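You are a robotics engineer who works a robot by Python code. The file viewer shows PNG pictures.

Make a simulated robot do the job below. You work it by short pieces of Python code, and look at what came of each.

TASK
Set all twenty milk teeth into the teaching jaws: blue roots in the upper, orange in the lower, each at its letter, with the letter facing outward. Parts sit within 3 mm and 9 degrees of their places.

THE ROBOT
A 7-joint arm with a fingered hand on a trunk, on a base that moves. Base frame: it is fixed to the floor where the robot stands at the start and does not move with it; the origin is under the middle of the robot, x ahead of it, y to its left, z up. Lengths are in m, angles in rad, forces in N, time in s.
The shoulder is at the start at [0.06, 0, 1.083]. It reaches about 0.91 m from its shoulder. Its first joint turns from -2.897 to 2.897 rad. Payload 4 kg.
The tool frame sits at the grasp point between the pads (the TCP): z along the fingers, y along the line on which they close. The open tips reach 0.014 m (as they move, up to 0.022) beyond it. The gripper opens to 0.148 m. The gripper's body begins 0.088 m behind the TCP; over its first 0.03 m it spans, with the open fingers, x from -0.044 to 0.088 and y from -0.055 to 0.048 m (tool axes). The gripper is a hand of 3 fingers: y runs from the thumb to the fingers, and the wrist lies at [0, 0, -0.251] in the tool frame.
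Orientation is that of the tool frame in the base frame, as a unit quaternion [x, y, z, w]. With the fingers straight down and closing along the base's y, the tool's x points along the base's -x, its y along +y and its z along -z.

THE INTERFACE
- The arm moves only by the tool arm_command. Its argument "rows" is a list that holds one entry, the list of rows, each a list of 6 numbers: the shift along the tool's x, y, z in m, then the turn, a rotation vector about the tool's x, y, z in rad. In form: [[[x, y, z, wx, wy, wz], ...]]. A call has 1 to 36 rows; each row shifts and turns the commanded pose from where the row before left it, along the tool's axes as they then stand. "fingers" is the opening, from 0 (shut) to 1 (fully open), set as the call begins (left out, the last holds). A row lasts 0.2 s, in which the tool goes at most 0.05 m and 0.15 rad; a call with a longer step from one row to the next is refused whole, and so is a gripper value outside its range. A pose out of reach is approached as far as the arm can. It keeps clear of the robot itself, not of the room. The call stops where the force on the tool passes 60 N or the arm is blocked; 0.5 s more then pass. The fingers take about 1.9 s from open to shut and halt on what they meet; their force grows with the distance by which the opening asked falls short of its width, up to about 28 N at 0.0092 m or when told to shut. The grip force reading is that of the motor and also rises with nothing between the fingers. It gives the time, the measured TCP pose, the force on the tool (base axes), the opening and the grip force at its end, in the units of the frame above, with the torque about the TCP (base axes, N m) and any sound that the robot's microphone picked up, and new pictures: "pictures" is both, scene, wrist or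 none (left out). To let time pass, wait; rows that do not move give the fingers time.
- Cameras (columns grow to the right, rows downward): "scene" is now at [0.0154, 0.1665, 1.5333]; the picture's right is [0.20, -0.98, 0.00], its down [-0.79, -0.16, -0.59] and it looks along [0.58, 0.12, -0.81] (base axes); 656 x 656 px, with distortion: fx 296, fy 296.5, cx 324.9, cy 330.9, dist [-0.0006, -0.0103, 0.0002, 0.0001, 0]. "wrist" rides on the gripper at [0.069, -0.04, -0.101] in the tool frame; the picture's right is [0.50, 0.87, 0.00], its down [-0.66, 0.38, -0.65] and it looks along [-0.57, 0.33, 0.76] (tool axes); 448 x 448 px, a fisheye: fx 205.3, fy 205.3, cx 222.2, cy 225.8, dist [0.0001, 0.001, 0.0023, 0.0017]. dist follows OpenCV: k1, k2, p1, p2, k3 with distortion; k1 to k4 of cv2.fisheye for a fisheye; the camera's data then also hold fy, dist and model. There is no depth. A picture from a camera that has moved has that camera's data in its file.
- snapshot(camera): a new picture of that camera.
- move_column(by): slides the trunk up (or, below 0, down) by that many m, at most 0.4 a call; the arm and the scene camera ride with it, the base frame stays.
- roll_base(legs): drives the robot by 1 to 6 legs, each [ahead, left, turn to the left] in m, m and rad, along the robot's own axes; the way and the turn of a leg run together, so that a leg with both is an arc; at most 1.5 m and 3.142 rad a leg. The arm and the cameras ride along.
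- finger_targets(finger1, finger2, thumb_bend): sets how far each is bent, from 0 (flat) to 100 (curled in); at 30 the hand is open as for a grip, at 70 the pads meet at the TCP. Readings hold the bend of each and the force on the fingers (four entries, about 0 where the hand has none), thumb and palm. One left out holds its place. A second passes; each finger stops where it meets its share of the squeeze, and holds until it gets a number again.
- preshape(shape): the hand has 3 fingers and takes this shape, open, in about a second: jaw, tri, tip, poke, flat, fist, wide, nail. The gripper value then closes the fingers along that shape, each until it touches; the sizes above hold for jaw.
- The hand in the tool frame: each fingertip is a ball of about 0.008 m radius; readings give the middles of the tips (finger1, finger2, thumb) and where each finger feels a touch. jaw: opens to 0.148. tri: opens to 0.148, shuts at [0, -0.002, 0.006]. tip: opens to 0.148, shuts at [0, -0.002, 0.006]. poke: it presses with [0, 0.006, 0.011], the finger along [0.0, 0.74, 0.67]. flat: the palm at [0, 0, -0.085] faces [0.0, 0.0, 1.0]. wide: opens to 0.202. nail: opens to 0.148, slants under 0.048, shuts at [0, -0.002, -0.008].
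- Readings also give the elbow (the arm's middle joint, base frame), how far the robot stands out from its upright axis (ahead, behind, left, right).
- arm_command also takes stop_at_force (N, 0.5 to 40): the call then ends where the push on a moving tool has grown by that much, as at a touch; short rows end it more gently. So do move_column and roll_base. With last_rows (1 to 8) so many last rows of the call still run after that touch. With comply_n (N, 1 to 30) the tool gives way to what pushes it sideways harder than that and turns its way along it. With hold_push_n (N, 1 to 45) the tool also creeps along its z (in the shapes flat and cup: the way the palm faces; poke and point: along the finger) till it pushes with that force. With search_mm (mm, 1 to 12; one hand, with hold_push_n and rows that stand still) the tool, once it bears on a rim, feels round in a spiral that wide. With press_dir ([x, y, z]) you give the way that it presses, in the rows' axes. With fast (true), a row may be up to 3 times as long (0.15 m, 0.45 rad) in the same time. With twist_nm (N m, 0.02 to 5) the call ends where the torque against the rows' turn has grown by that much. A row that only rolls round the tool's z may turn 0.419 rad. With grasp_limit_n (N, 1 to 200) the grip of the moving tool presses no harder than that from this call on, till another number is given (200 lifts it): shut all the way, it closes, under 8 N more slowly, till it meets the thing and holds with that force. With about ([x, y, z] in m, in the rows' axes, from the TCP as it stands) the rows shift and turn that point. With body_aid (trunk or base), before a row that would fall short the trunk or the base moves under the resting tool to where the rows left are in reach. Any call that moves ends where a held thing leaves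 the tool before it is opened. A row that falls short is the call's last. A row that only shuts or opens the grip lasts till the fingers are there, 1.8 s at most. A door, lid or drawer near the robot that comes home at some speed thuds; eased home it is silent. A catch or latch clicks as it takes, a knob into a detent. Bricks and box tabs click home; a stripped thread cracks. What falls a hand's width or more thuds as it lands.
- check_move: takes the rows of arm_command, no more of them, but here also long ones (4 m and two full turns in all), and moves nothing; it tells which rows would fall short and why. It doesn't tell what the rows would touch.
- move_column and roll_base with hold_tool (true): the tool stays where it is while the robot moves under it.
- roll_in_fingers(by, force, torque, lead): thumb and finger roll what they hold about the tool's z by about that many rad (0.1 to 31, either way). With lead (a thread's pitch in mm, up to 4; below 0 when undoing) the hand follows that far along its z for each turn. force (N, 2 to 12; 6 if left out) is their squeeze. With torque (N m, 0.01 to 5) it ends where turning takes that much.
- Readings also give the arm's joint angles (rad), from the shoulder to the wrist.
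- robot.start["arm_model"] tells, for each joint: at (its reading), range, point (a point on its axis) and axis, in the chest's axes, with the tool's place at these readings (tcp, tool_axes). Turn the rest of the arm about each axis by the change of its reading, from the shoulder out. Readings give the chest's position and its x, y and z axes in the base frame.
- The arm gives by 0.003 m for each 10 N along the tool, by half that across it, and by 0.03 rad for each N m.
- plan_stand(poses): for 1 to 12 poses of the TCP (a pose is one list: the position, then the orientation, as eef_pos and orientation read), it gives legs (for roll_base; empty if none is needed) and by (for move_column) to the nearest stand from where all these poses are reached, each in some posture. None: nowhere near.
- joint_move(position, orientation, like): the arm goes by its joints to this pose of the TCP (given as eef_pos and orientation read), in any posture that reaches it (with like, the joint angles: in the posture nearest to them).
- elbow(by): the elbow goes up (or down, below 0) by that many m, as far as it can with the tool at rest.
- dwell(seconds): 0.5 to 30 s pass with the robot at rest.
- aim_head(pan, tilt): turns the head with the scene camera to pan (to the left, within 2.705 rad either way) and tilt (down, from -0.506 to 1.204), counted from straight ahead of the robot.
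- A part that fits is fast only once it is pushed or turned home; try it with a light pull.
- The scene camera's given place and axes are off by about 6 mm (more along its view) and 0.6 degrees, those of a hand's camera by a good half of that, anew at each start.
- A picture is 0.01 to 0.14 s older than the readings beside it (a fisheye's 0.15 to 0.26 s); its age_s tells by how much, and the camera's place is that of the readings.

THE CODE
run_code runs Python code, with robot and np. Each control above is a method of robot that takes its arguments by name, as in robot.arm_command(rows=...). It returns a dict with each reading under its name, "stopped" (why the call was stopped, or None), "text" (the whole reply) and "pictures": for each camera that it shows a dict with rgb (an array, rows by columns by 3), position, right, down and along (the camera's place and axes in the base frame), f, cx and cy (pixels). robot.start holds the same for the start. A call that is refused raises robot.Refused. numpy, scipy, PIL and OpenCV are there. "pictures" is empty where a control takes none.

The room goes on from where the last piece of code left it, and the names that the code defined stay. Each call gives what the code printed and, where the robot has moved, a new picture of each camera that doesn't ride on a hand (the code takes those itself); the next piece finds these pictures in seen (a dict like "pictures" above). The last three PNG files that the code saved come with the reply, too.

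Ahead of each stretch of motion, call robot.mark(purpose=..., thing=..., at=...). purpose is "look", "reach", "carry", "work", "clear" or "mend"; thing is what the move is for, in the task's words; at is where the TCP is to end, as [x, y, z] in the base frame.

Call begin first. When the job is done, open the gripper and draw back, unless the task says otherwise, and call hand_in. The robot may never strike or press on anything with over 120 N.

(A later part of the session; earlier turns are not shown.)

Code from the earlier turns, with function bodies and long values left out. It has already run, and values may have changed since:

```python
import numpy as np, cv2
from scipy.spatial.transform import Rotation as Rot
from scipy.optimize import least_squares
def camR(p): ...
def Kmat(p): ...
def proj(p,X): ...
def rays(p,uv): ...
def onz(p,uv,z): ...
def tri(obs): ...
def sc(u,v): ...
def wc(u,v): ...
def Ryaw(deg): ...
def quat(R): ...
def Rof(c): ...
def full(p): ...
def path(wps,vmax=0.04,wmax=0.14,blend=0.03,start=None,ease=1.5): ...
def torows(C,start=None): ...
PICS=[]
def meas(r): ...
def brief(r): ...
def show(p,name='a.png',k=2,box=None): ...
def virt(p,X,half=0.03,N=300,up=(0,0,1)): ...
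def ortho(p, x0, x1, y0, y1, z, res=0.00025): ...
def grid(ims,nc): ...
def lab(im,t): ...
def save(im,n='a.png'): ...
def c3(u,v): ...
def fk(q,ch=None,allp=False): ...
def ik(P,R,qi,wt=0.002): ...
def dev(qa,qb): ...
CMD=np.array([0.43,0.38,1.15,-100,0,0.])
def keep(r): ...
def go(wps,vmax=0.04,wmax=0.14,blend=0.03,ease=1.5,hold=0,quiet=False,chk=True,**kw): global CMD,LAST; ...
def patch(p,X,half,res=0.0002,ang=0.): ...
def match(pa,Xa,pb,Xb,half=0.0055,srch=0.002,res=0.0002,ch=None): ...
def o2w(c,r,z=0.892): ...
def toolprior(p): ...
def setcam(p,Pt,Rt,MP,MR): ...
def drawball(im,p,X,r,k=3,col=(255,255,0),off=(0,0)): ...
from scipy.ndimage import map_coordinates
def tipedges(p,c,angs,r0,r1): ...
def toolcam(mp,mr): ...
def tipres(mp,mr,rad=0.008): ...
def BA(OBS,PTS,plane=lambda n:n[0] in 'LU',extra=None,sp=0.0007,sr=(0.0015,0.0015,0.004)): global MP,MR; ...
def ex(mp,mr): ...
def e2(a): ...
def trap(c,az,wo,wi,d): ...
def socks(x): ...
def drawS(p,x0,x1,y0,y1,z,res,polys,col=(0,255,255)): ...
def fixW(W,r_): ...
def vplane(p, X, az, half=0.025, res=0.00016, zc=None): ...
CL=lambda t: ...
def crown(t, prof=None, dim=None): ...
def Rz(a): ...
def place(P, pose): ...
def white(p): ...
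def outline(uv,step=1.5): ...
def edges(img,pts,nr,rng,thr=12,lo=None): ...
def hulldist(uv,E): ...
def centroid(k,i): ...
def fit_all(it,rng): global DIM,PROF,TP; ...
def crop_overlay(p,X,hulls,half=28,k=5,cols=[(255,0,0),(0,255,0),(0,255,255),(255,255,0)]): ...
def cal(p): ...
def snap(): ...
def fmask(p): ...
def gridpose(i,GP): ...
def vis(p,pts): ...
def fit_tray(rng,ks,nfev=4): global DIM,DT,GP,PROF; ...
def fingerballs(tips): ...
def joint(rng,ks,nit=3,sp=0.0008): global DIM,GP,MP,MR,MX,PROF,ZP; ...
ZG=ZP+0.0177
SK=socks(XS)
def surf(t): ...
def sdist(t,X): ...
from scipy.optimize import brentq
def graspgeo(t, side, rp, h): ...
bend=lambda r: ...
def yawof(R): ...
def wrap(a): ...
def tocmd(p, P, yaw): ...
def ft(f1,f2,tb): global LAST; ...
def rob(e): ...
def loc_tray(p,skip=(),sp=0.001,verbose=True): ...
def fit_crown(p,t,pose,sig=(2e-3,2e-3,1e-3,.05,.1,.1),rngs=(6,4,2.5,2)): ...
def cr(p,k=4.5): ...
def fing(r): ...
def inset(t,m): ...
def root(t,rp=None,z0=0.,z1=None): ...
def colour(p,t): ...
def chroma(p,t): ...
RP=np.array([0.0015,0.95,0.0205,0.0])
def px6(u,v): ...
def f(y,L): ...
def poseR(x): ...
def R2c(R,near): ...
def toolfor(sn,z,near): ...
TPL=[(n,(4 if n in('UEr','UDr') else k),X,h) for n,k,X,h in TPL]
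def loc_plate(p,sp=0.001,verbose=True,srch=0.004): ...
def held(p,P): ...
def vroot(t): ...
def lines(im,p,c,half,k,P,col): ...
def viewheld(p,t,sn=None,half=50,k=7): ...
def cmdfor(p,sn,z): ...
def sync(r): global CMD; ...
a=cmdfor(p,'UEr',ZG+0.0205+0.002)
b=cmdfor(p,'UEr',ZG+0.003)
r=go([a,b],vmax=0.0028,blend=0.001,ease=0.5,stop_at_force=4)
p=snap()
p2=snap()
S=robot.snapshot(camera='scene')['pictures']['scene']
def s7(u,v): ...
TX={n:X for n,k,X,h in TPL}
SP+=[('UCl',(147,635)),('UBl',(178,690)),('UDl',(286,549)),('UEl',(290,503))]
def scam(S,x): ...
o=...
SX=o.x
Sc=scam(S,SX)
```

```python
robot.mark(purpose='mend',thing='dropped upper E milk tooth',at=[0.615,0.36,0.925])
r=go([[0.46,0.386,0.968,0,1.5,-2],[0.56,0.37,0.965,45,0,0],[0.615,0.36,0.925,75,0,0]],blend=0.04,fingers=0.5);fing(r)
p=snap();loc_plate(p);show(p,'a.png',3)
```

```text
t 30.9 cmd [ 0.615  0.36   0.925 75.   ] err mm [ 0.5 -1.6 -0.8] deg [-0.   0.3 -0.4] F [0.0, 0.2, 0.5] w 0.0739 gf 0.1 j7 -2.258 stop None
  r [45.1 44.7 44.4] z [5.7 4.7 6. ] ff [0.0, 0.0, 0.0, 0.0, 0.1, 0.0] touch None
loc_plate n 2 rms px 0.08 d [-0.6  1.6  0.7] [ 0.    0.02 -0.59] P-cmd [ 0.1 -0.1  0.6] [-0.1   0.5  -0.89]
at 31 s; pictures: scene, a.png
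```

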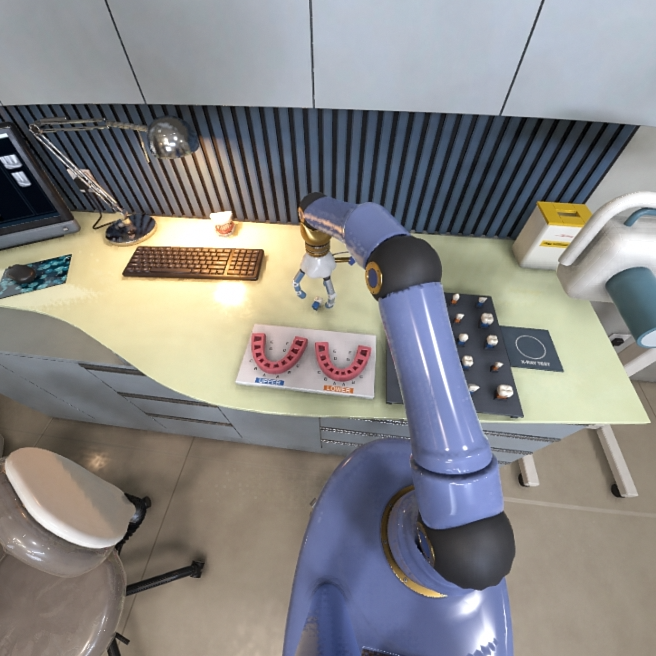

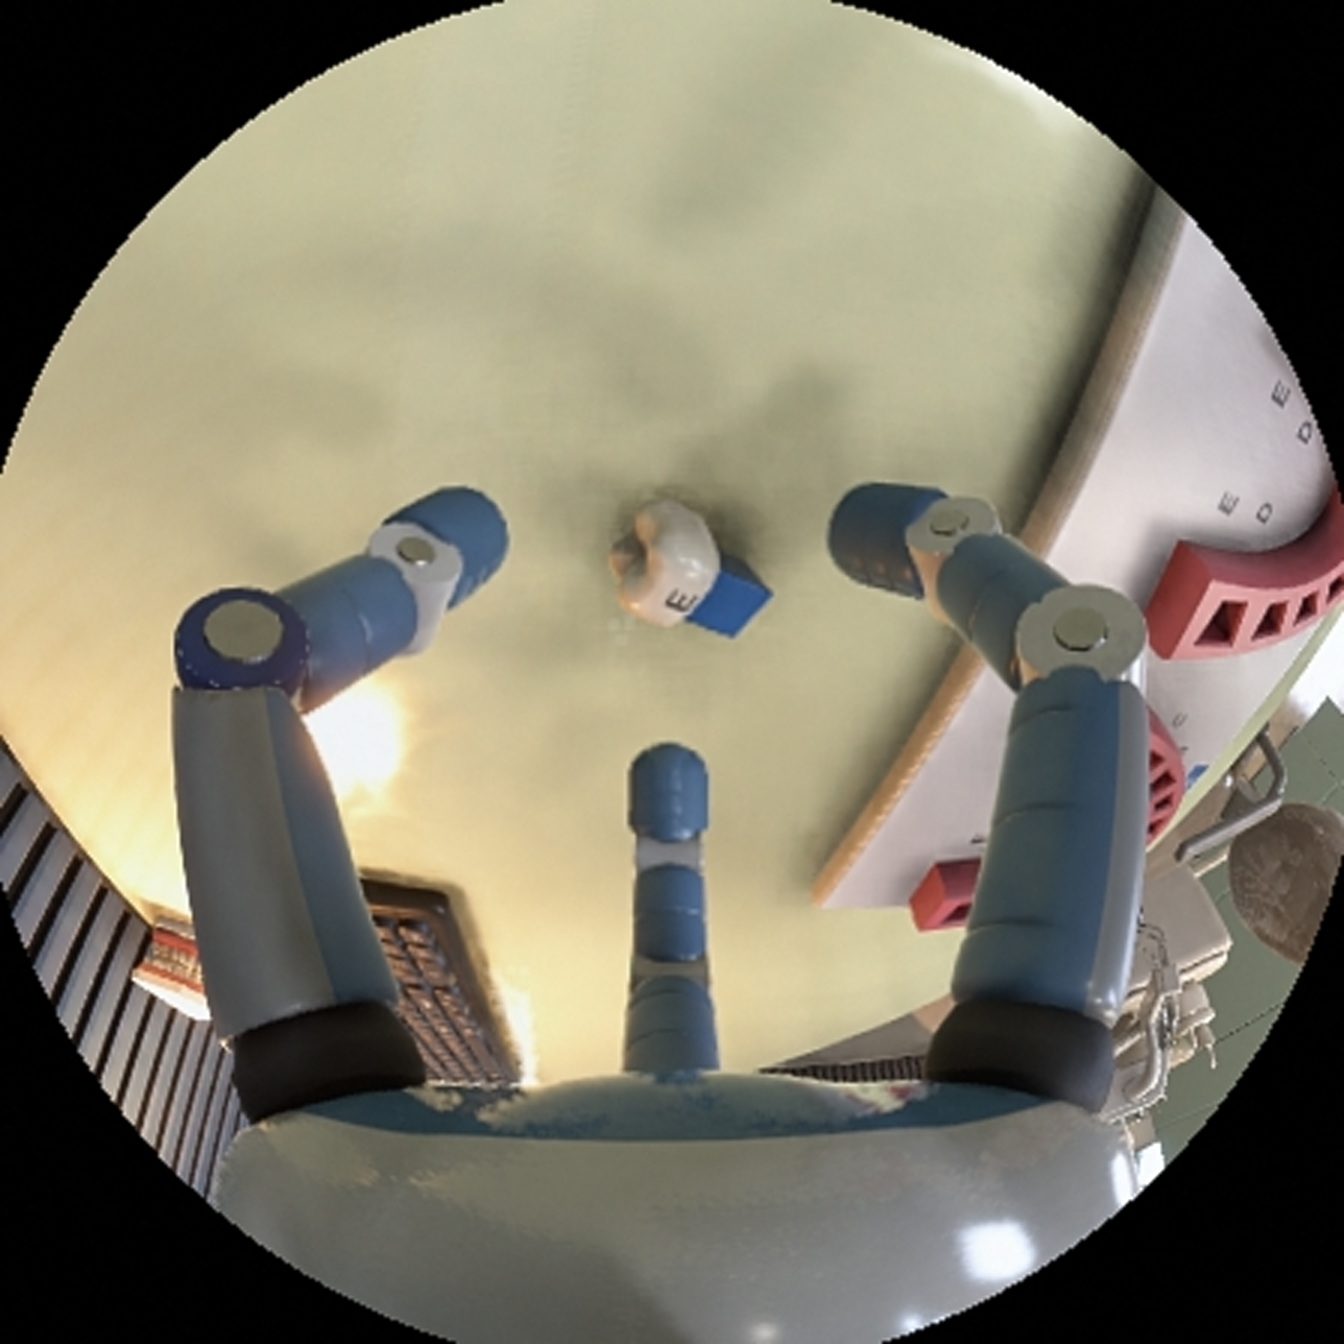

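```python
pA,pB=p2,p
def zoom(p,c,half,k): return cv2.resize(cv2.getRectSubPix(p['rgb'],(2*half+1,2*half+1),(float(c[0]),float(c[1]))),None,fx=k,fy=k,interpolation=cv2.INTER_CUBIC)
save(np.hstack([zoom(pB,(230,189),35,11),cv2.resize(zoom(pA,(153,269),17,22),(781,781))]))
```

```text
at 31 s; pictures: a.png
```

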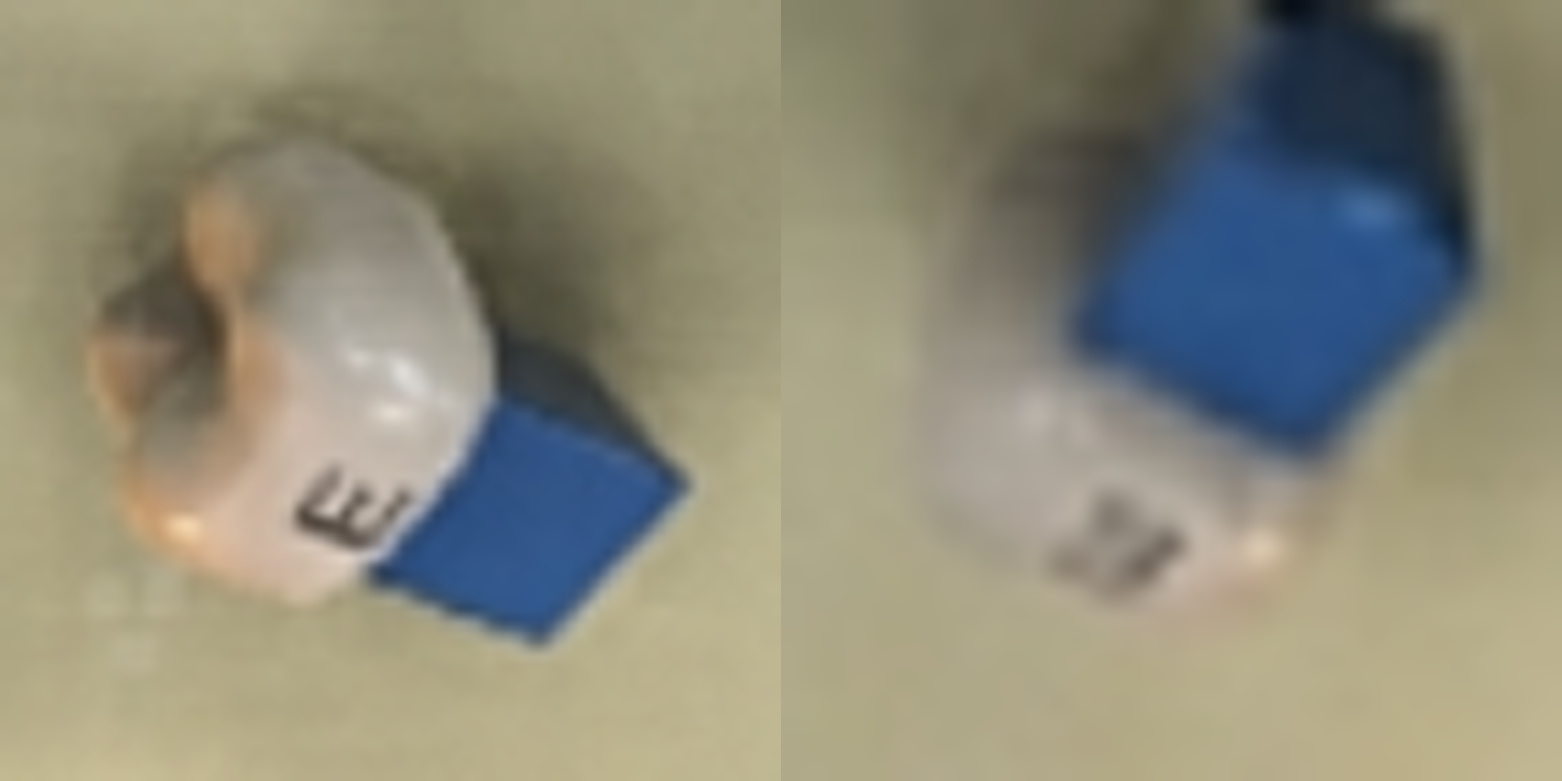

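```python
zB=lambda u,v:np.array([195+(u+.5)/11-.5,154+(v+.5)/11-.5]);zA=lambda u,v:np.array([136+(u-781+.5)/22.314-.5,252+(v+.5)/22.314-.5])
def pl(P,x): return P@Rot.from_rotvec(x[3:6]).as_matrix().T+x[:3]
a_=e2(np.radians(-15));Rl=np.array([[0,0,1.],np.cross([*a_,0],[0,0,1.]),[*a_,0]]).T
xl=np.r_[0.605,0.36,0.89,Rot.from_matrix(Rl).as_rotvec()]
print(proj(pB,pl(root('UE'),xl)),zB(694,484),zB(545,650))
CB=np.array([zB(*q) for q in [(300,137),(215,180),(100,305),(85,360),(118,490),(170,565),(235,592),(300,607),(365,565),(495,400),(490,335),(425,200),(360,155)]])
CA=np.array([zA(*q) for q in [(915,470),(930,300),(1000,560),(1160,620),(1290,570),(1335,480)]])
def fl(x):
    L,zb,m=x[6:9];rp=np.array([m,RP[1],0.0205,0]);Rr=pl(root('UE',rp,z0=zb,z1=-L),x);b=proj(pB,Rr);a=proj(pA,Rr);C=pl(crown('UE'),x)
    return np.r_[(b[4+1]-zB(694,484))/.4,(b[4+0]-zB(545,650))/.4,(b[0]-zB(367,573))/.5,(b[4+2]-zB(582,347))/.8,(a[4]-zA(1482,280))/.5,(a[5]-zA(1235,150))/.8,(a[0]-zA(1310,462))/.5,(a[1]-zA(1070,335))/.5,(a[7]-zA(1440,30))/.8,hulldist(proj(pB,C),CB)/.5,hulldist(proj(pA,C),CA)/.6,(m-0.0013)/0.0003]
def fl2(x):
    # other handedness of the corner order
    L,zb,m=x[6:9];rp=np.array([m,RP[1],0.0205,0]);Rr=pl(root('UE',rp,z0=zb,z1=-L),x)[[1,0,3,2,5,4,7,6]];b=proj(pB,Rr);a=proj(pA,Rr);C=pl(crown('UE'),x)
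    return np.r_[(b[4+1]-zB(694,484))/.4,(b[4+0]-zB(545,650))/.4,(b[0]-zB(367,573))/.5,(b[4+2]-zB(582,347))/.8,(a[4]-zA(1482,280))/.5,(a[5]-zA(1235,150))/.8,(a[0]-zA(1310,462))/.5,(a[1]-zA(1070,335))/.5,(a[7]-zA(1440,30))/.8,hulldist(proj(pB,C),CB)/.5,hulldist(proj(pA,C),CA)/.6,(m-0.0013)/0.0003]
o=min([least_squares(ff,np.r_[xl,0.018,0,0.0013],x_scale=1e-3,loss='soft_l1') for ff in(fl,fl2)],key=lambda o:o.cost);xL=o.x;print(o.cost,xL,o.fun.round(1));RL=Rot.from_rotvec(xL[3:6]).as_matrix();print(RL)
allp=np.vstack([pl(crown('UE'),xL),pl(root('UE',z1=-xL[6]),xL)]);print('lowest',pl(crown('UE'),xL)[:,2].min(),pl(root('UE',z1=-xL[6]),xL)[:,2].min())
save(np.hstack([crop_overlay(pB,xL[:3],[pl(crown('UE'),xL),pl(root('UE',z1=-xL[6]),xL)],35,10),crop_overlay(pA,xL[:3],[pl(crown('UE'),xL),pl(root('UE',z1=-xL[6]),xL)],35,10)]))
```

```text
[[229.3191 205.736 ]
 [242.3597 187.3272]
 [237.5004 179.7985]
 [230.7825 189.6723]
 [252.3518 215.4598]
 [265.262  199.4575]
 [258.8403 191.3898]
 [252.1726 200.092 ]] [257.6364 197.5455] [244.0909 212.6364]
20.99686770070974 [ 0.609   0.3622  0.8873  1.7177 -0.3179  2.267   0.0199 -0.0026  0.0014] [-0.1 -0.3 -0.  -1.6 -0.7  1.8  0.3  3.1  1.1 -0.1  0.1  0.   2.5  0.1  0.3  0.3  0.   1.5 -0.  -2.   1.7  2.2  1.1  1.9  1.2  1.5 -0.8  1.3  0.2  0.9  0.8
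 -1.3 -1.1 -2.2 -2.7 -1.1 -0.6  0.2]
[[-0.2548 -0.3494  0.9017]
 [ 0.0879 -0.937  -0.3382]
 [ 0.963  -0.0069  0.2694]]
lowest 0.8745566912340142 0.8740037045260645
at 31 s; pictures: a.png
```

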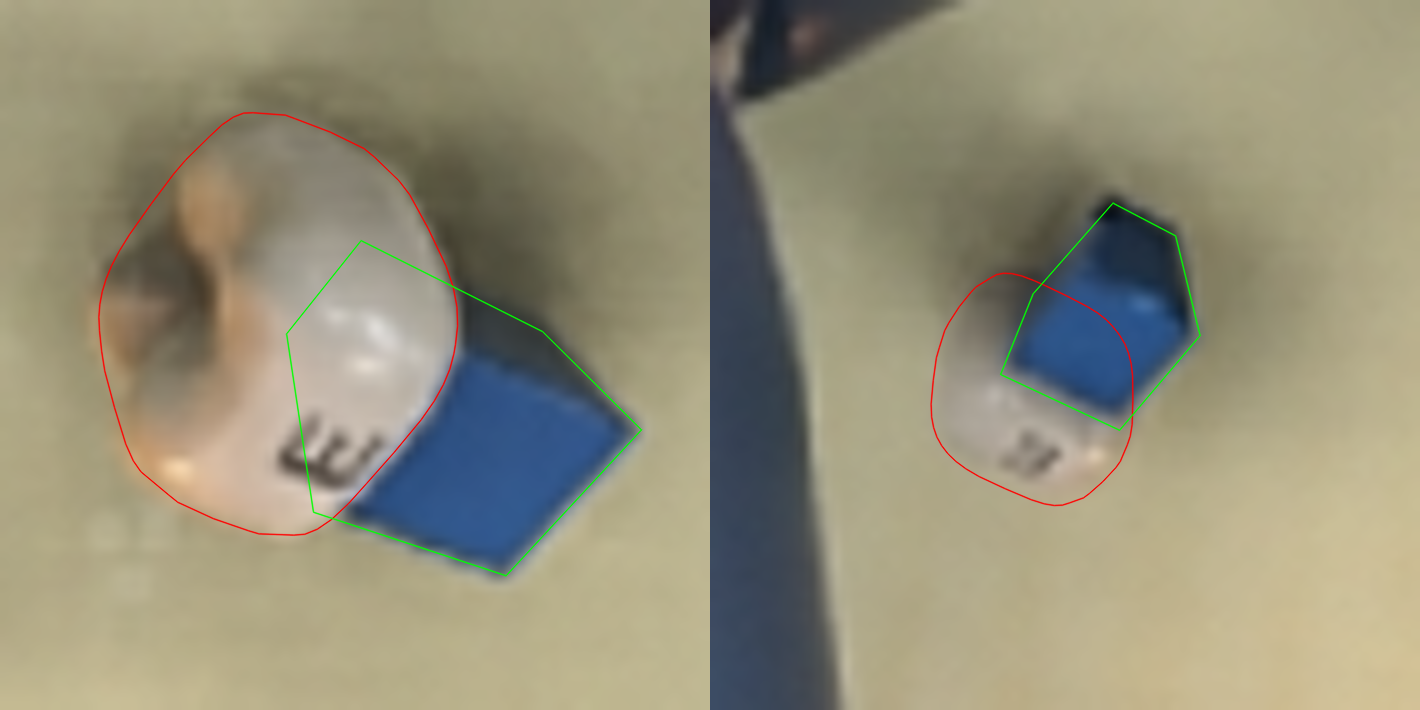

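```python
LV=0.0198;ZT=0.874
def sd_world(t,x,X): return sdist(t,Rot.from_rotvec(x[3:6]).as_matrix().T@(X-x[:3]))
azl=np.arctan2(RL[1,2],RL[0,2]);zc=0.8895;psi=np.degrees(azl)+90
def radii(c):
    out=[]
    for a in np.radians(psi+np.array([150,30,-90])): out.append(brentq(lambda r_:sd_world('UE',xL,np.r_[c+r_*e2(a),zc])-0.007,0.005,0.05))
    return np.array(out)
o=least_squares(lambda c:radii(c)-radii(c).mean(),xL[:2]+0.006*e2(azl),diff_step=1e-3,x_scale=1e-3);c=o.x;print(c,radii(c),psi)
tgt=tocmd(pB,[*c,zc+0.006],psi);print(tgt)
robot.mark(purpose='mend',thing='dropped upper E milk tooth',at=tgt[:3])
r=go([tgt],vmax=0.015,fingers=0.26);fing(r);p=snap();a=cr(p)
r=robot.arm_command(rows=[[[0.]*6]*5],fingers=0.0,grasp_limit_n=10);LAST=r;brief(r);fing(r);p=snap()
save(np.hstack([a,cr(p)]))
```

```text
[0.6103 0.3618] [0.0161 0.0161 0.0161] 69.4395636697408
[np.float64(0.6101868247112144), np.float64(0.3618941779424307), np.float64(0.8949414186618313), np.float64(70.3330819516786)]
t 32.2 cmd [ 0.6102  0.3619  0.8949 70.3331] err mm [-1.2 -0.7 -0.6] deg [-0.2  0.4 -0. ] F [0.5, -0.1, -0.8] w 0.0425 gf 0.8 j7 -2.175 stop None
  r [24.8 25.  27.2] z [5.2 3.7 4.7] ff [0.0, 0.0, 0.1, 0.0, 0.0, 0.0] touch None
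t 34.3 cmd [ 0.6102  0.3619  0.8949 70.3331] err mm [-1.1 -0.7 -0.6] deg [-0.2  0.4 -0. ] F [0.8, -0.1, 0.5] w 0.0215 gf 9.4 j7 -2.175 stop None
  r [16.3 17.7 19.1] z [5.7 4.8 5.3] ff [8.7, 7.7, 0.1, 0.1, 8.5, 0.0] touch [[0.0097, 0.0052, 0.0054], [-0.0106, 0.004, 0.0053], [-0.0001, -0.0135, 0.0054]]
at 34 s; pictures: scene, a.png
```

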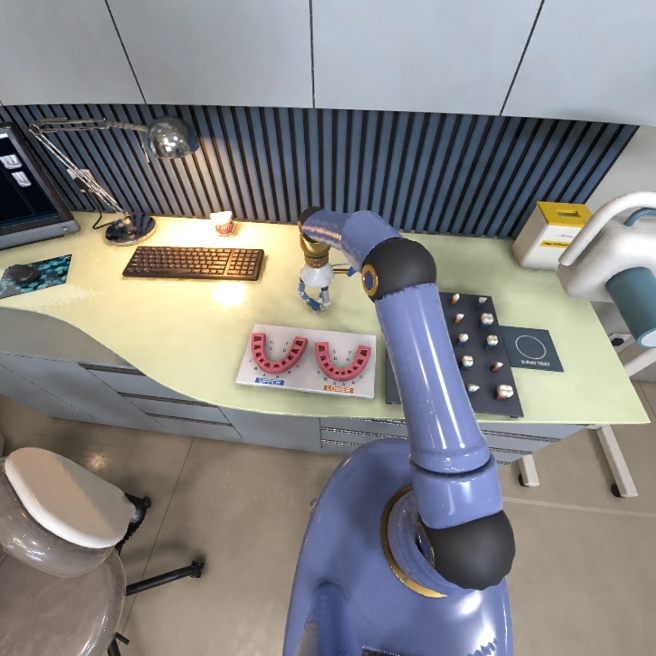

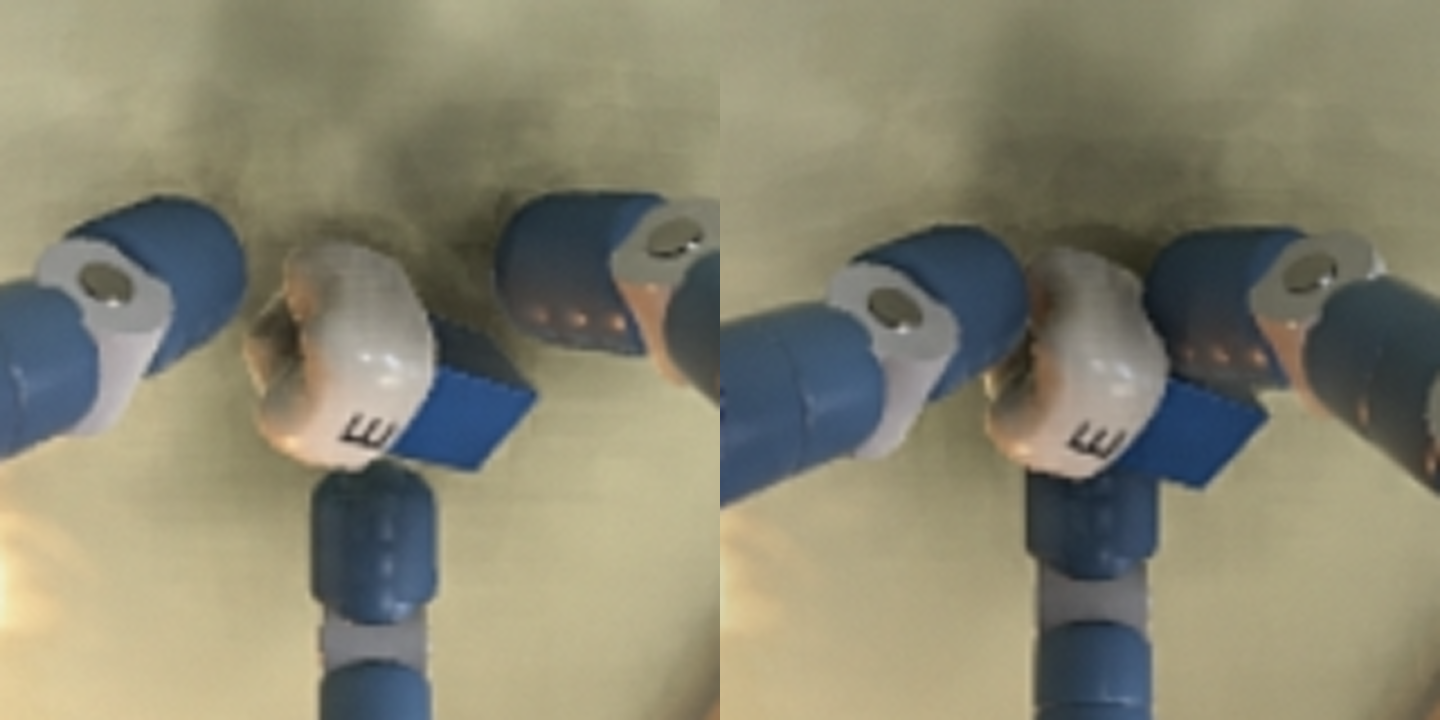

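```python
def labimg(p):
    if 'lab' not in p: p['lab']=cv2.cvtColor(p['rgb'].astype(np.float32)/255,cv2.COLOR_RGB2Lab)*np.array([1,1.6,1.6],np.float32)
    return p['lab']
def cedges(p,pts,nr,rng,thr=3.5):
    L_=labimg(p);rr=np.arange(-rng-0.6,rng+.61,0.2);U=pts[:,None,:]+rr[None,:,None]*nr[:,None,:]
    pr=np.stack([map_coordinates(L_[...,c],[U[...,1],U[...,0]],order=1) for c in range(3)],-1)
    g=np.linalg.norm(pr[:,6:]-pr[:,:-6],axis=2)/1.2;rr=rr[3:-3]
    g=cv2.GaussianBlur(g,(0,0),sigmaX=1.5,sigmaY=0.01);i=(g*np.exp(-0.5*(rr/(1.2*rng))**2)).argmax(1)
    for _ in range(4):
        j=np.clip(i[:,None]+[-1,0,1],0,len(rr)-1);i=j[np.arange(len(i)),g[np.arange(len(i))[:,None],j].argmax(1)]
    ok=(g[np.arange(len(i)),i]>thr)&(i>0)&(i<len(rr)-1)
    return pts+rr[i][:,None]*nr,ok
def cr_(u,v): return np.array([140+(u%720+.5)/4.5-.5,130+(v+.5)/4.5-.5])
pC,pD=PICS[-2],PICS[-1]
def fitlie(p,x0,corners,sig=(0.002,0.08)):
    x=x0.copy()
    for rg in (3,2,1.5):
        C=pl(crown('UE'),x);pts,nr=outline(proj(p,C),1.2);E_,ok=cedges(p,pts,nr,rg);E_=E_[ok&vis(p,pts)&(hulldist(proj(p,pl(root('UE',z0=-0.002,z1=-LV),x)),pts)>1)]
        def f(x):
            b=proj(p,pl(root('UE',z0=-0.0026,z1=-LV),x))
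            return np.r_[(x[:3]-x0[:3])/sig[0],(x[3:]-x0[3:])/sig[1],rob(hulldist(proj(p,pl(crown('UE'),x)),E_)/0.9),np.ravel([(b[k]-uv)/0.4 for k,uv in corners])]
        x=least_squares(f,x,x_scale=1e-3).x
    return x
xC=fitlie(pC,xL[:6],[(5,cr_(540,394)),(4,cr_(478,473)),(0,cr_(388,455))],(0.001,0.03));xD=fitlie(pD,xC,[(5,cr_(1269,412)),(4,cr_(1200,490)),(0,cr_(1116,472))])
for x_ in (xL,xC,xD): R_=Rot.from_rotvec(x_[3:6]).as_matrix();print(x_[:3],R_[:,2],R_[:,0])
save(np.hstack([crop_overlay(q,x_[:3],[pl(crown('UE'),x_),pl(root('UE',z1=-LV),x_)],40,9) for q,x_ in((pC,xC),(pD,xD))]))
HR=pD['R'].T@Rot.from_rotvec(xD[3:6]).as_matrix();HPt=pD['R'].T@(xD[:3]-pD['P'])
def standpose(c,azd,lean,clear):
    Rt=Rz(np.radians(azd))@Rot.from_euler('y',-lean,degrees=True).as_matrix();zb=ZT+clear-(root('UE')@Rt.T)[:,2].min();R=Rt@HR.T
    return np.r_[np.r_[c,zb]-R@HPt,R2c(R,80)],R
for lean in (0,6,10):
    t_,R=standpose([0.63,0.36],170,lean,0.);B=fingerballs(pD['tips']);print(lean,t_,'finger clearance',min((t_[:3]+R@X)[2]-r_-ZT for X,r_ in B).round(4),'palm',(t_[:3]+R@[0,0.048,-0.088]).round(3))
mid=(CMD+t_)/2;mid[2]=0.925
print(robot.check_move(rows=[torows(path([[*CMD[:2],0.912,*CMD[3:]],mid,t_+[0,0,0.012,0,0,0],t_]))])['text'])
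```

```text
[0.609  0.3622 0.8873] [ 0.9017 -0.3382  0.2694] [-0.2548  0.0879  0.963 ]
[0.608  0.3617 0.8863] [ 0.9053 -0.3302  0.2671] [-0.2606  0.0647  0.9633]
[0.6066 0.3618 0.8893] [ 0.8622 -0.4141  0.2916] [-0.299   0.0487  0.953 ]
0 [  0.626    0.3616   0.8995  80.7206 -19.2509 -70.0855] finger clearance -0.0033 palm [0.53  0.383 0.88 ]
6 [  0.6265   0.3615   0.9007  81.118  -17.9063 -64.2603] finger clearance 0.0031 palm [0.529 0.383 0.892]
10 [  0.6269   0.3615   0.9013  81.3679 -17.0345 -60.3708] finger clearance 0.0062 palm [0.529 0.383 0.899]
every row is in reach
fingertips at the last pose, as now bent (base frame): [[0.625, 0.345, 0.893], [0.63, 0.374, 0.889], [0.64, 0.359, 0.916]]
at 34 s; pictures: scene, a.png
```

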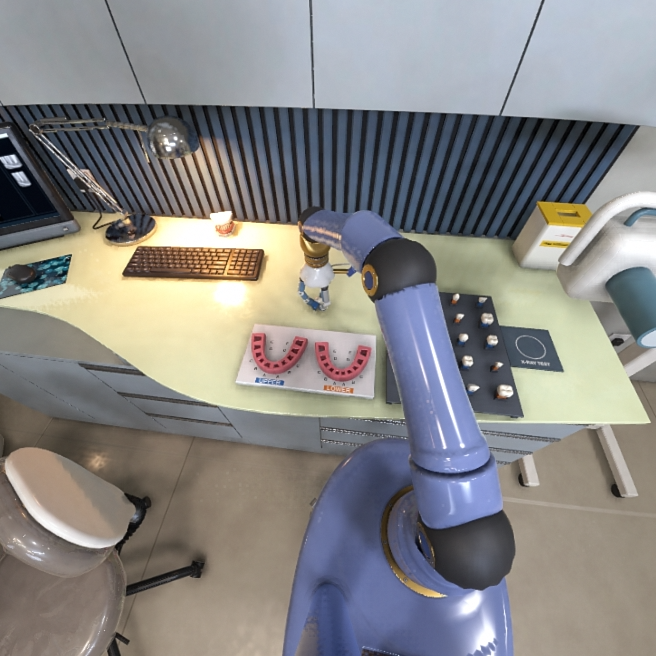

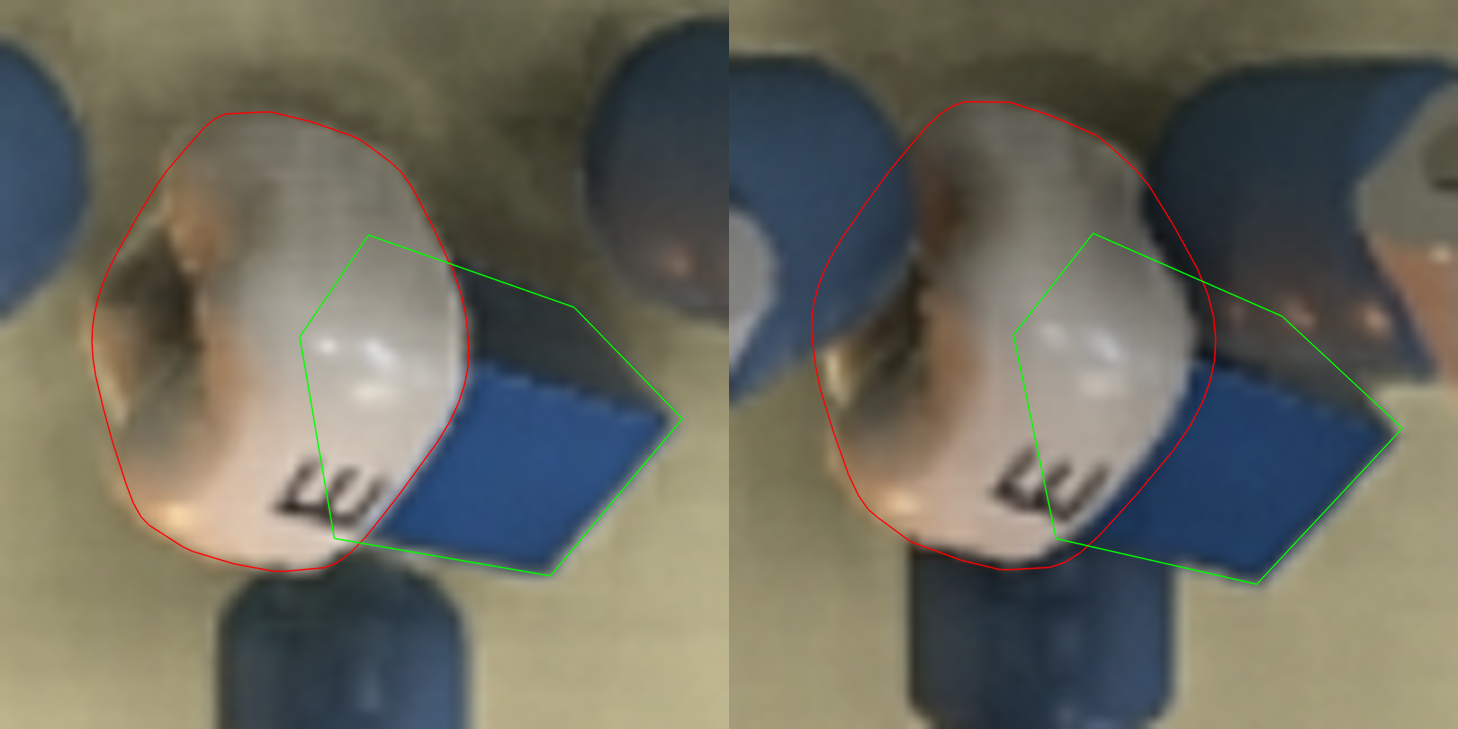

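```python
def f(x):
    b=proj(pD,pl(root('UE',z0=-0.0026,z1=-LV),x))
    return np.r_[(x[:2]-xC[:2])/0.003,(x[2]-0.8868)/0.0004,(x[3:]-xC[3:])/0.03,np.ravel([(b[k]-uv)/0.4 for k,uv in [(5,cr_(1269,412)),(4,cr_(1200,490)),(0,cr_(1116,472))]])]
xD=least_squares(f,xC,x_scale=1e-3).x;R_=Rot.from_rotvec(xD[3:6]).as_matrix();print(xD[:3],R_[:,2],R_[:,0])
HR=pD['R'].T@R_;HPt=pD['R'].T@(xD[:3]-pD['P'])
t_,R=standpose([0.635,0.35],170,7,0.007);print(t_,min((t_[:3]+R@X)[2]-r_-ZT for X,r_ in B))
mid=(CMD+t_)/2;mid[2]=0.925
robot.mark(purpose='mend',thing='dropped upper E milk tooth',at=t_[:3].tolist())
r=go([[*CMD[:2],0.912,*CMD[3:]],mid,t_+[0,0,0.012,0,0,0],t_],vmax=0.02,wmax=0.11,blend=0.012);fing(r);print(r['joint angles'])
p=snap();show(p,'a.png',3)
```

```text
[0.6061 0.3647 0.8868] [ 0.8945 -0.3536  0.2737] [-0.2688  0.0639  0.9611]
[  0.6291   0.349    0.9102  79.5372 -14.7809 -65.0735] 0.01559812481114009
t 37.4 cmd [ 0.6291  0.349   0.9102 79.5372] err mm [-0.4 -0.9  0.5] deg [-0.2  0.3 -0.2] F [0.5, 0.8, -0.4] w 0.0218 gf 10.2 j7 -0.707 stop None
  r [16.5 16.9 19.1] z [5.1 5.  5.3] ff [8.6, 7.3, 0.0, 0.0, 9.0, 0.0] touch [[0.0103, 0.0053, 0.0058], [-0.0106, 0.0053, 0.0052], [0.0002, -0.013, 0.0062]]
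[-1.578, 1.22, -1.035, 1.819, -1.093, 0.223, -0.707]
at 37 s; pictures: scene, a.png
```

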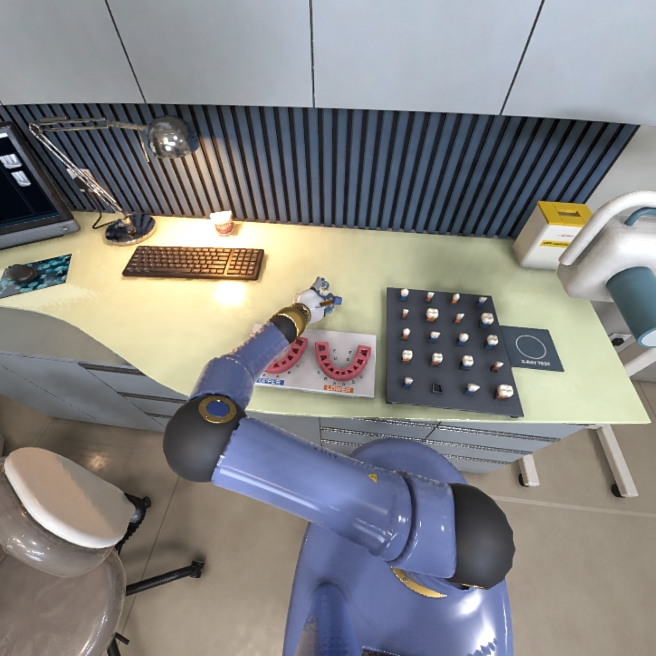

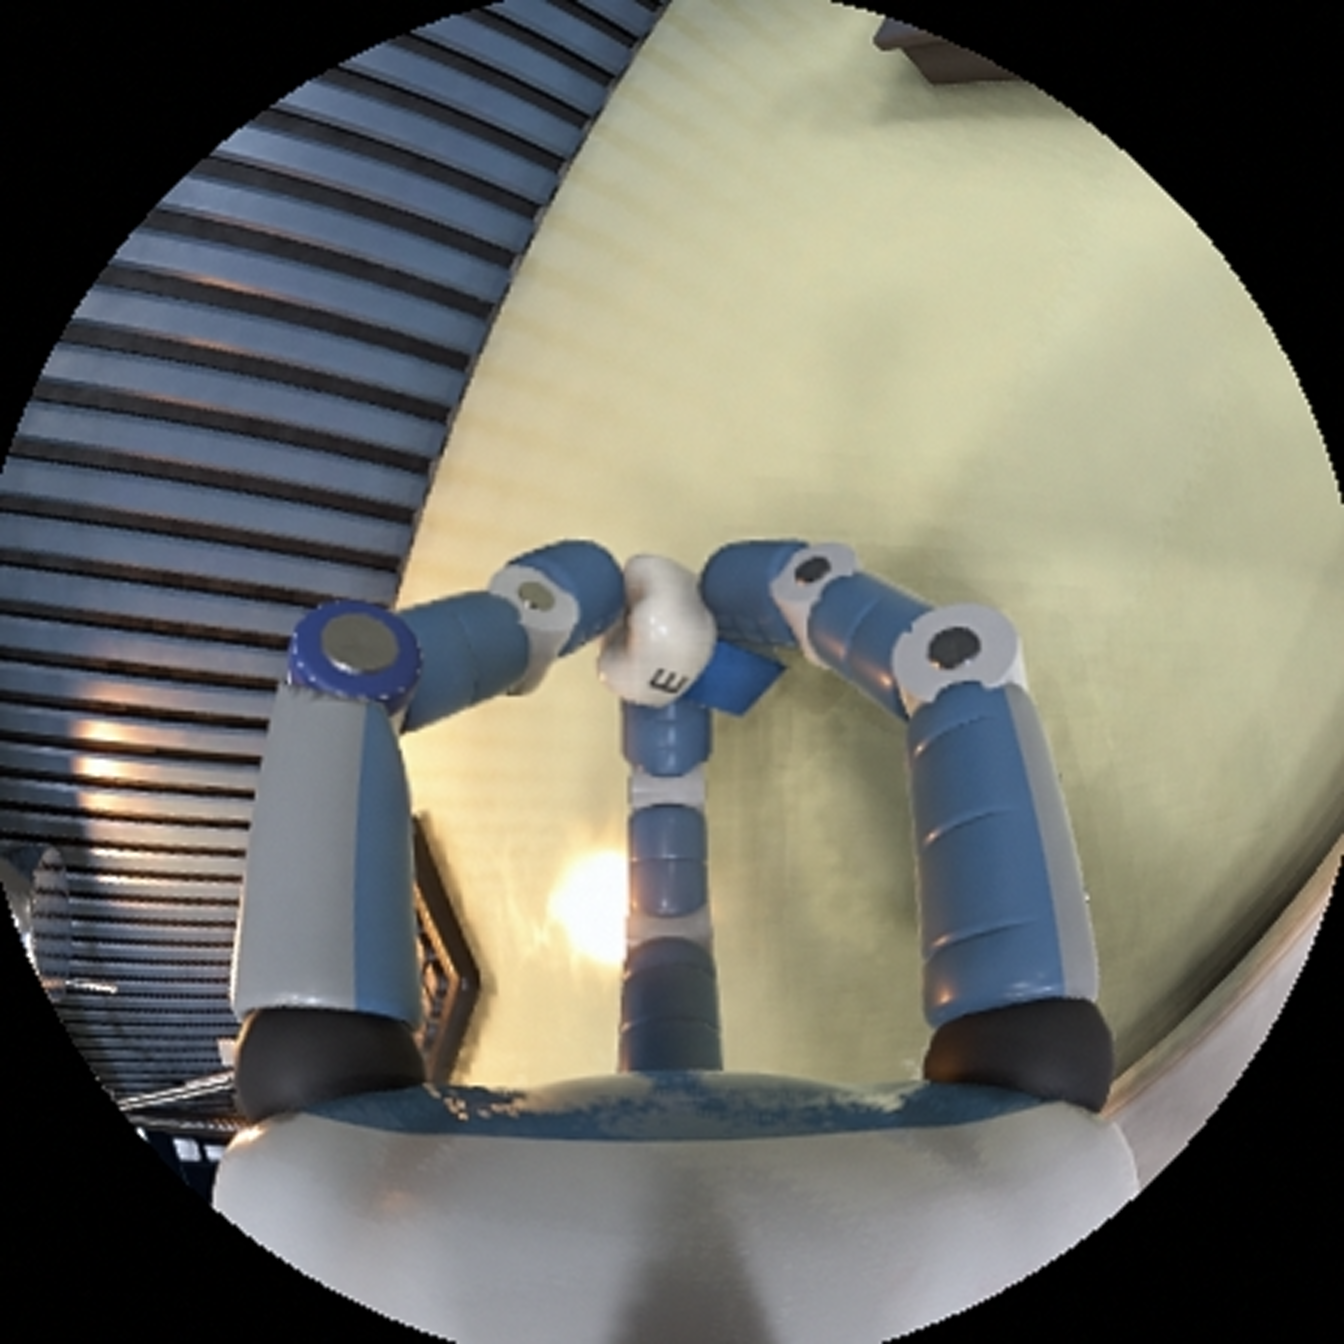

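```python
a,_=standpose([0.635,0.35],170,2.5,0.003);b,R=standpose([0.635,0.35],170,2.5,-0.004);print(min((b[:3]+R@X)[2]-r_-ZT for X,r_ in B),b[:3]+R@[0,0.048,-0.088])
robot.mark(purpose='mend',thing='dropped upper E milk tooth',at=b[:3].tolist())
r=go([a,b],vmax=0.0012,wmax=0.04,blend=0.001,ease=0.1,stop_at_force=1.5);fing(r)
if r['stopped']: sync(r)
print(CMD,b);p=snap();print('root low',held(p,root('UE'))[:,2].min()-ZT);save(viewheld(p,'UE'))
```

```text
-0.00043290822358277303 [0.5318 0.3692 0.8811]
t 39.9 cmd [ 0.6286  0.3491  0.8982 79.3886] err mm [ 0.9 -0.3  2.6] deg [-0.2  0.4 -0.1] F [0.4, 0.3, 0.6] w 0.0226 gf 10.0 j7 -0.595 stop stopped in row 10: the force on the tool changed by as much as was asked; the commanded pose now lies on the row's line, as far along as the tool got
  r [15.4 16.3 19.3] z [5.2 5.2 5.9] ff [8.0, 7.0, 0.1, 0.0, 8.6, 0.0] touch [[0.0093, 0.004, 0.0041], [-0.0107, 0.0037, 0.005], [0.0004, -0.0137, 0.006]]
[  0.6292   0.3485   0.9025  79.3886 -15.6757 -69.4795] [  0.6286   0.3491   0.8982  79.3886 -15.6757 -69.4795]
root low -0.0005483142825030152
at 40 s; pictures: scene, a.png
```

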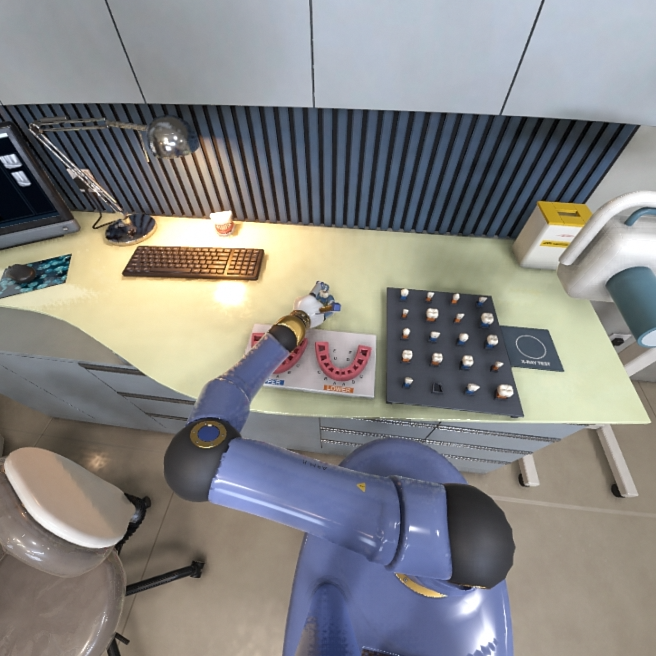

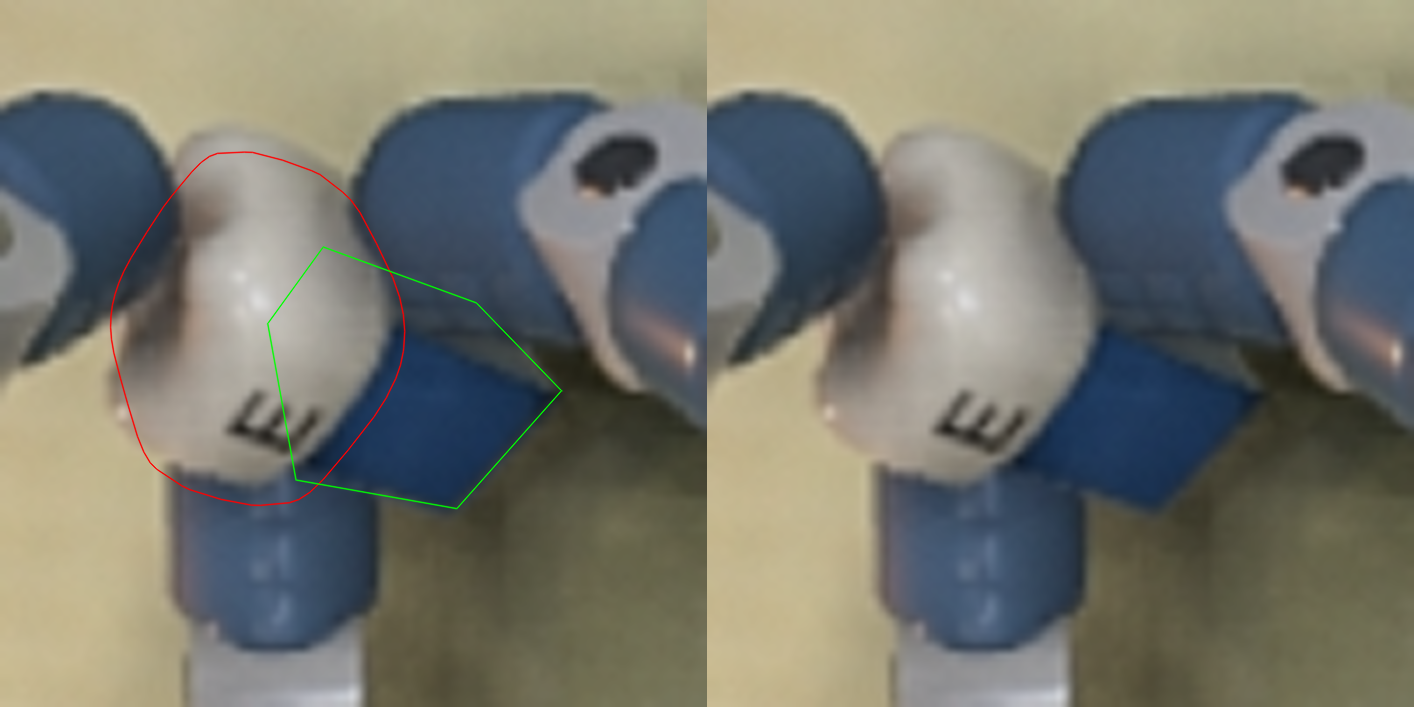

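```python
pE=PICS[-1];pF=PICS[-2]
c=np.round(proj(pE,held(pE,np.array([[0,0,-0.004]]))[0])[0]).astype(int);print(c)
save(np.hstack([zoom(q,(230,210),36,7) for q in (pD,pF,pE)]))
```

```text
[232 216]
at 40 s; pictures: a.png
```

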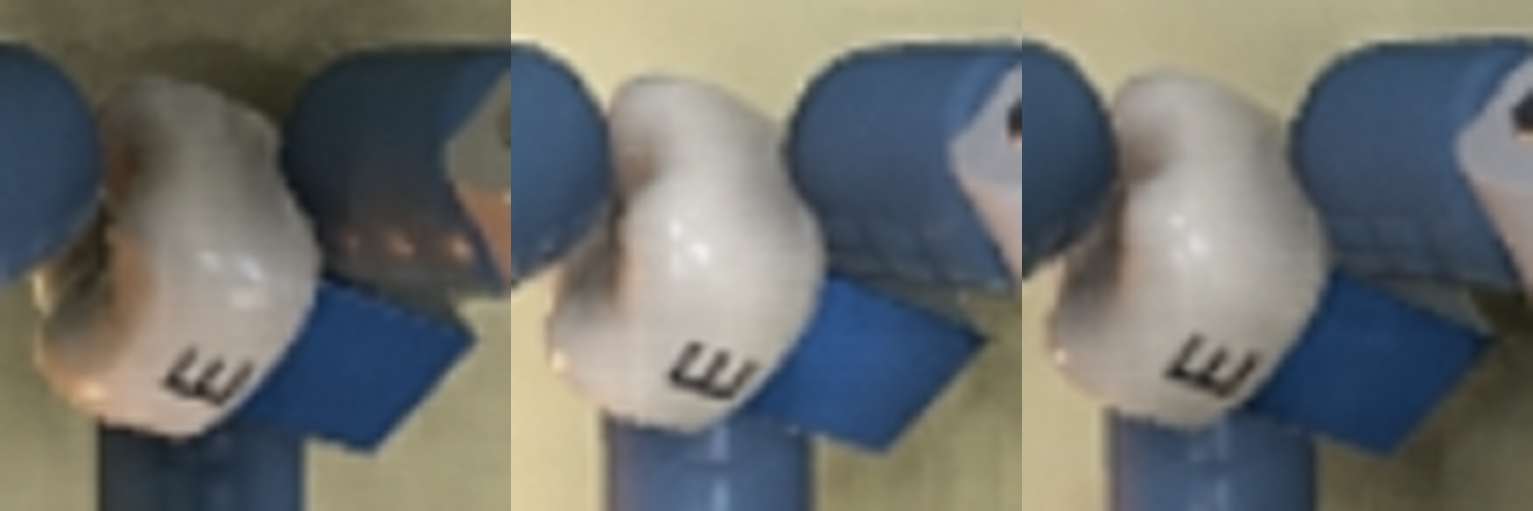

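```python
z7=lambda u,v:np.array([194+(u%511+.5)/7-.5,174+(v+.5)/7-.5])
CE=np.array([z7(*q) for q in [(1120,95),(1145,73),(1175,68),(1220,85),(1280,135),(1310,200),(1328,262),(1305,335),(1250,405),(1205,428),(1150,418),(1090,395),(1055,360),(1050,310)]])
TO=np.array(LAST['touch'])@pE['R'].T+pE['P']
x0=np.r_[held(pE,np.zeros((1,3)))[0],Rot.from_matrix(pE['R']@HR).as_rotvec()]
def f(x):
    Rr=pl(root('UE',z0=-0.0026,z1=-LV),x);b=proj(pE,Rr);Rx=Rot.from_rotvec(x[3:]).as_matrix()
    e=b[5]-b[1];e/=np.linalg.norm(e);dd=z7(1340,272)-b[1]
    return np.r_[(x[:3]-x0[:3])/0.005,(x[3:]-x0[3:])/0.3,hulldist(proj(pE,pl(crown('UE'),x)),CE)/0.9,(b[5]-z7(1496,342))/.5,(b[4]-z7(1392,459))/.5,(b[0]-z7(1250,412))/.8,(e[0]*dd[1]-e[1]*dd[0])/.5]
o=least_squares(f,x0,x_scale=1e-3);xE=o.x;Rx=Rot.from_rotvec(xE[3:]).as_matrix();print(xE[:3],Rx[:,2],np.degrees(np.arccos(Rx[2,2])),Rx[:,0],o.fun.round(1));print('low',pl(root('UE'),xE)[4:,2]-ZT,'touch in tooth frame',(TO-xE[:3])@Rx)
save(crop_overlay(pE,xE[:3],[pl(crown('UE'),xE),pl(root('UE',z1=-LV),xE)],40,9))
```

```text
[0.635  0.3471 0.8964] [ 0.1639 -0.0263  0.9861] 9.554243300480266 [-0.9696  0.1796  0.1659] [-0.2 -0.3  0.4  0.6 -0.1 -0.   1.   1.   1.  -0.  -1.8 -1.3  0.1  0.9  1.2 -0.3 -1.  -0.6  0.6 -0.4  0.7 -1.2 -0.6 -0.1 -1.6  0.9 -0.2]
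low [0.0035 0.0036 0.0008 0.0008] touch in tooth frame [[ 0.0034  0.0099  0.0001]
 [ 0.0018 -0.01   -0.0004]
 [-0.0017  0.0007  0.0169]]
at 40 s; pictures: a.png
```

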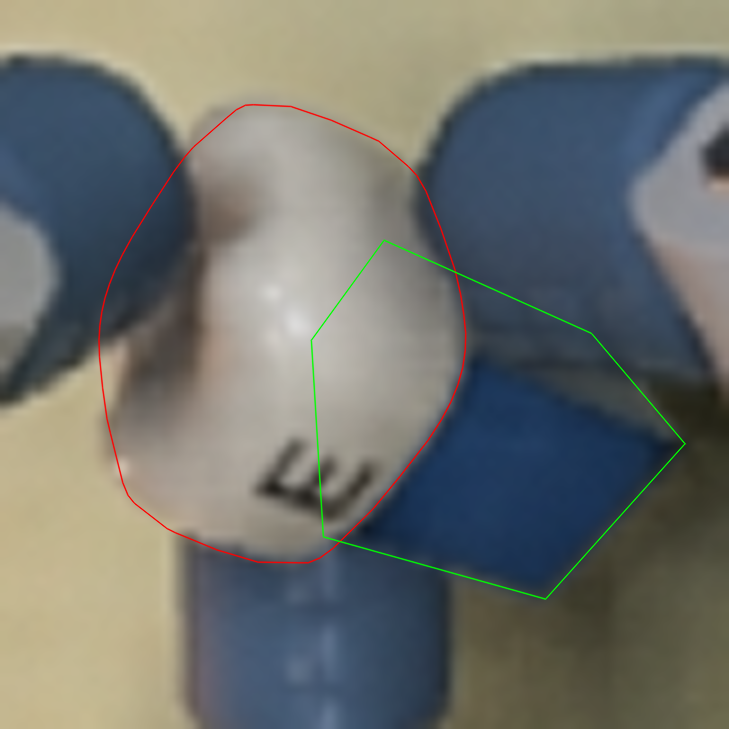

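```python
robot.mark(purpose='mend',thing='dropped upper E milk tooth',at=CMD[:3].tolist())
r=robot.arm_command(rows=[[[0.]*6]*4],fingers=0.235);LAST=r;brief(r);fing(r);p=snap();save(cr(p))
```

```text
t 41.6 cmd [ 0.6292  0.3485  0.9025 79.3886] err mm [ 0.3  0.2 -1.5] deg [-0.2  0.4 -0.1] F [0.2, 0.8, 0.6] w 0.0354 gf 0.1 j7 -0.595 stop None
  r [24.2 24.1 24.6] z [6.1 5.8 5.9] ff [0.1, 0.0, 0.0, 0.0, 0.0, 0.0] touch None
at 42 s; pictures: scene, a.png
```

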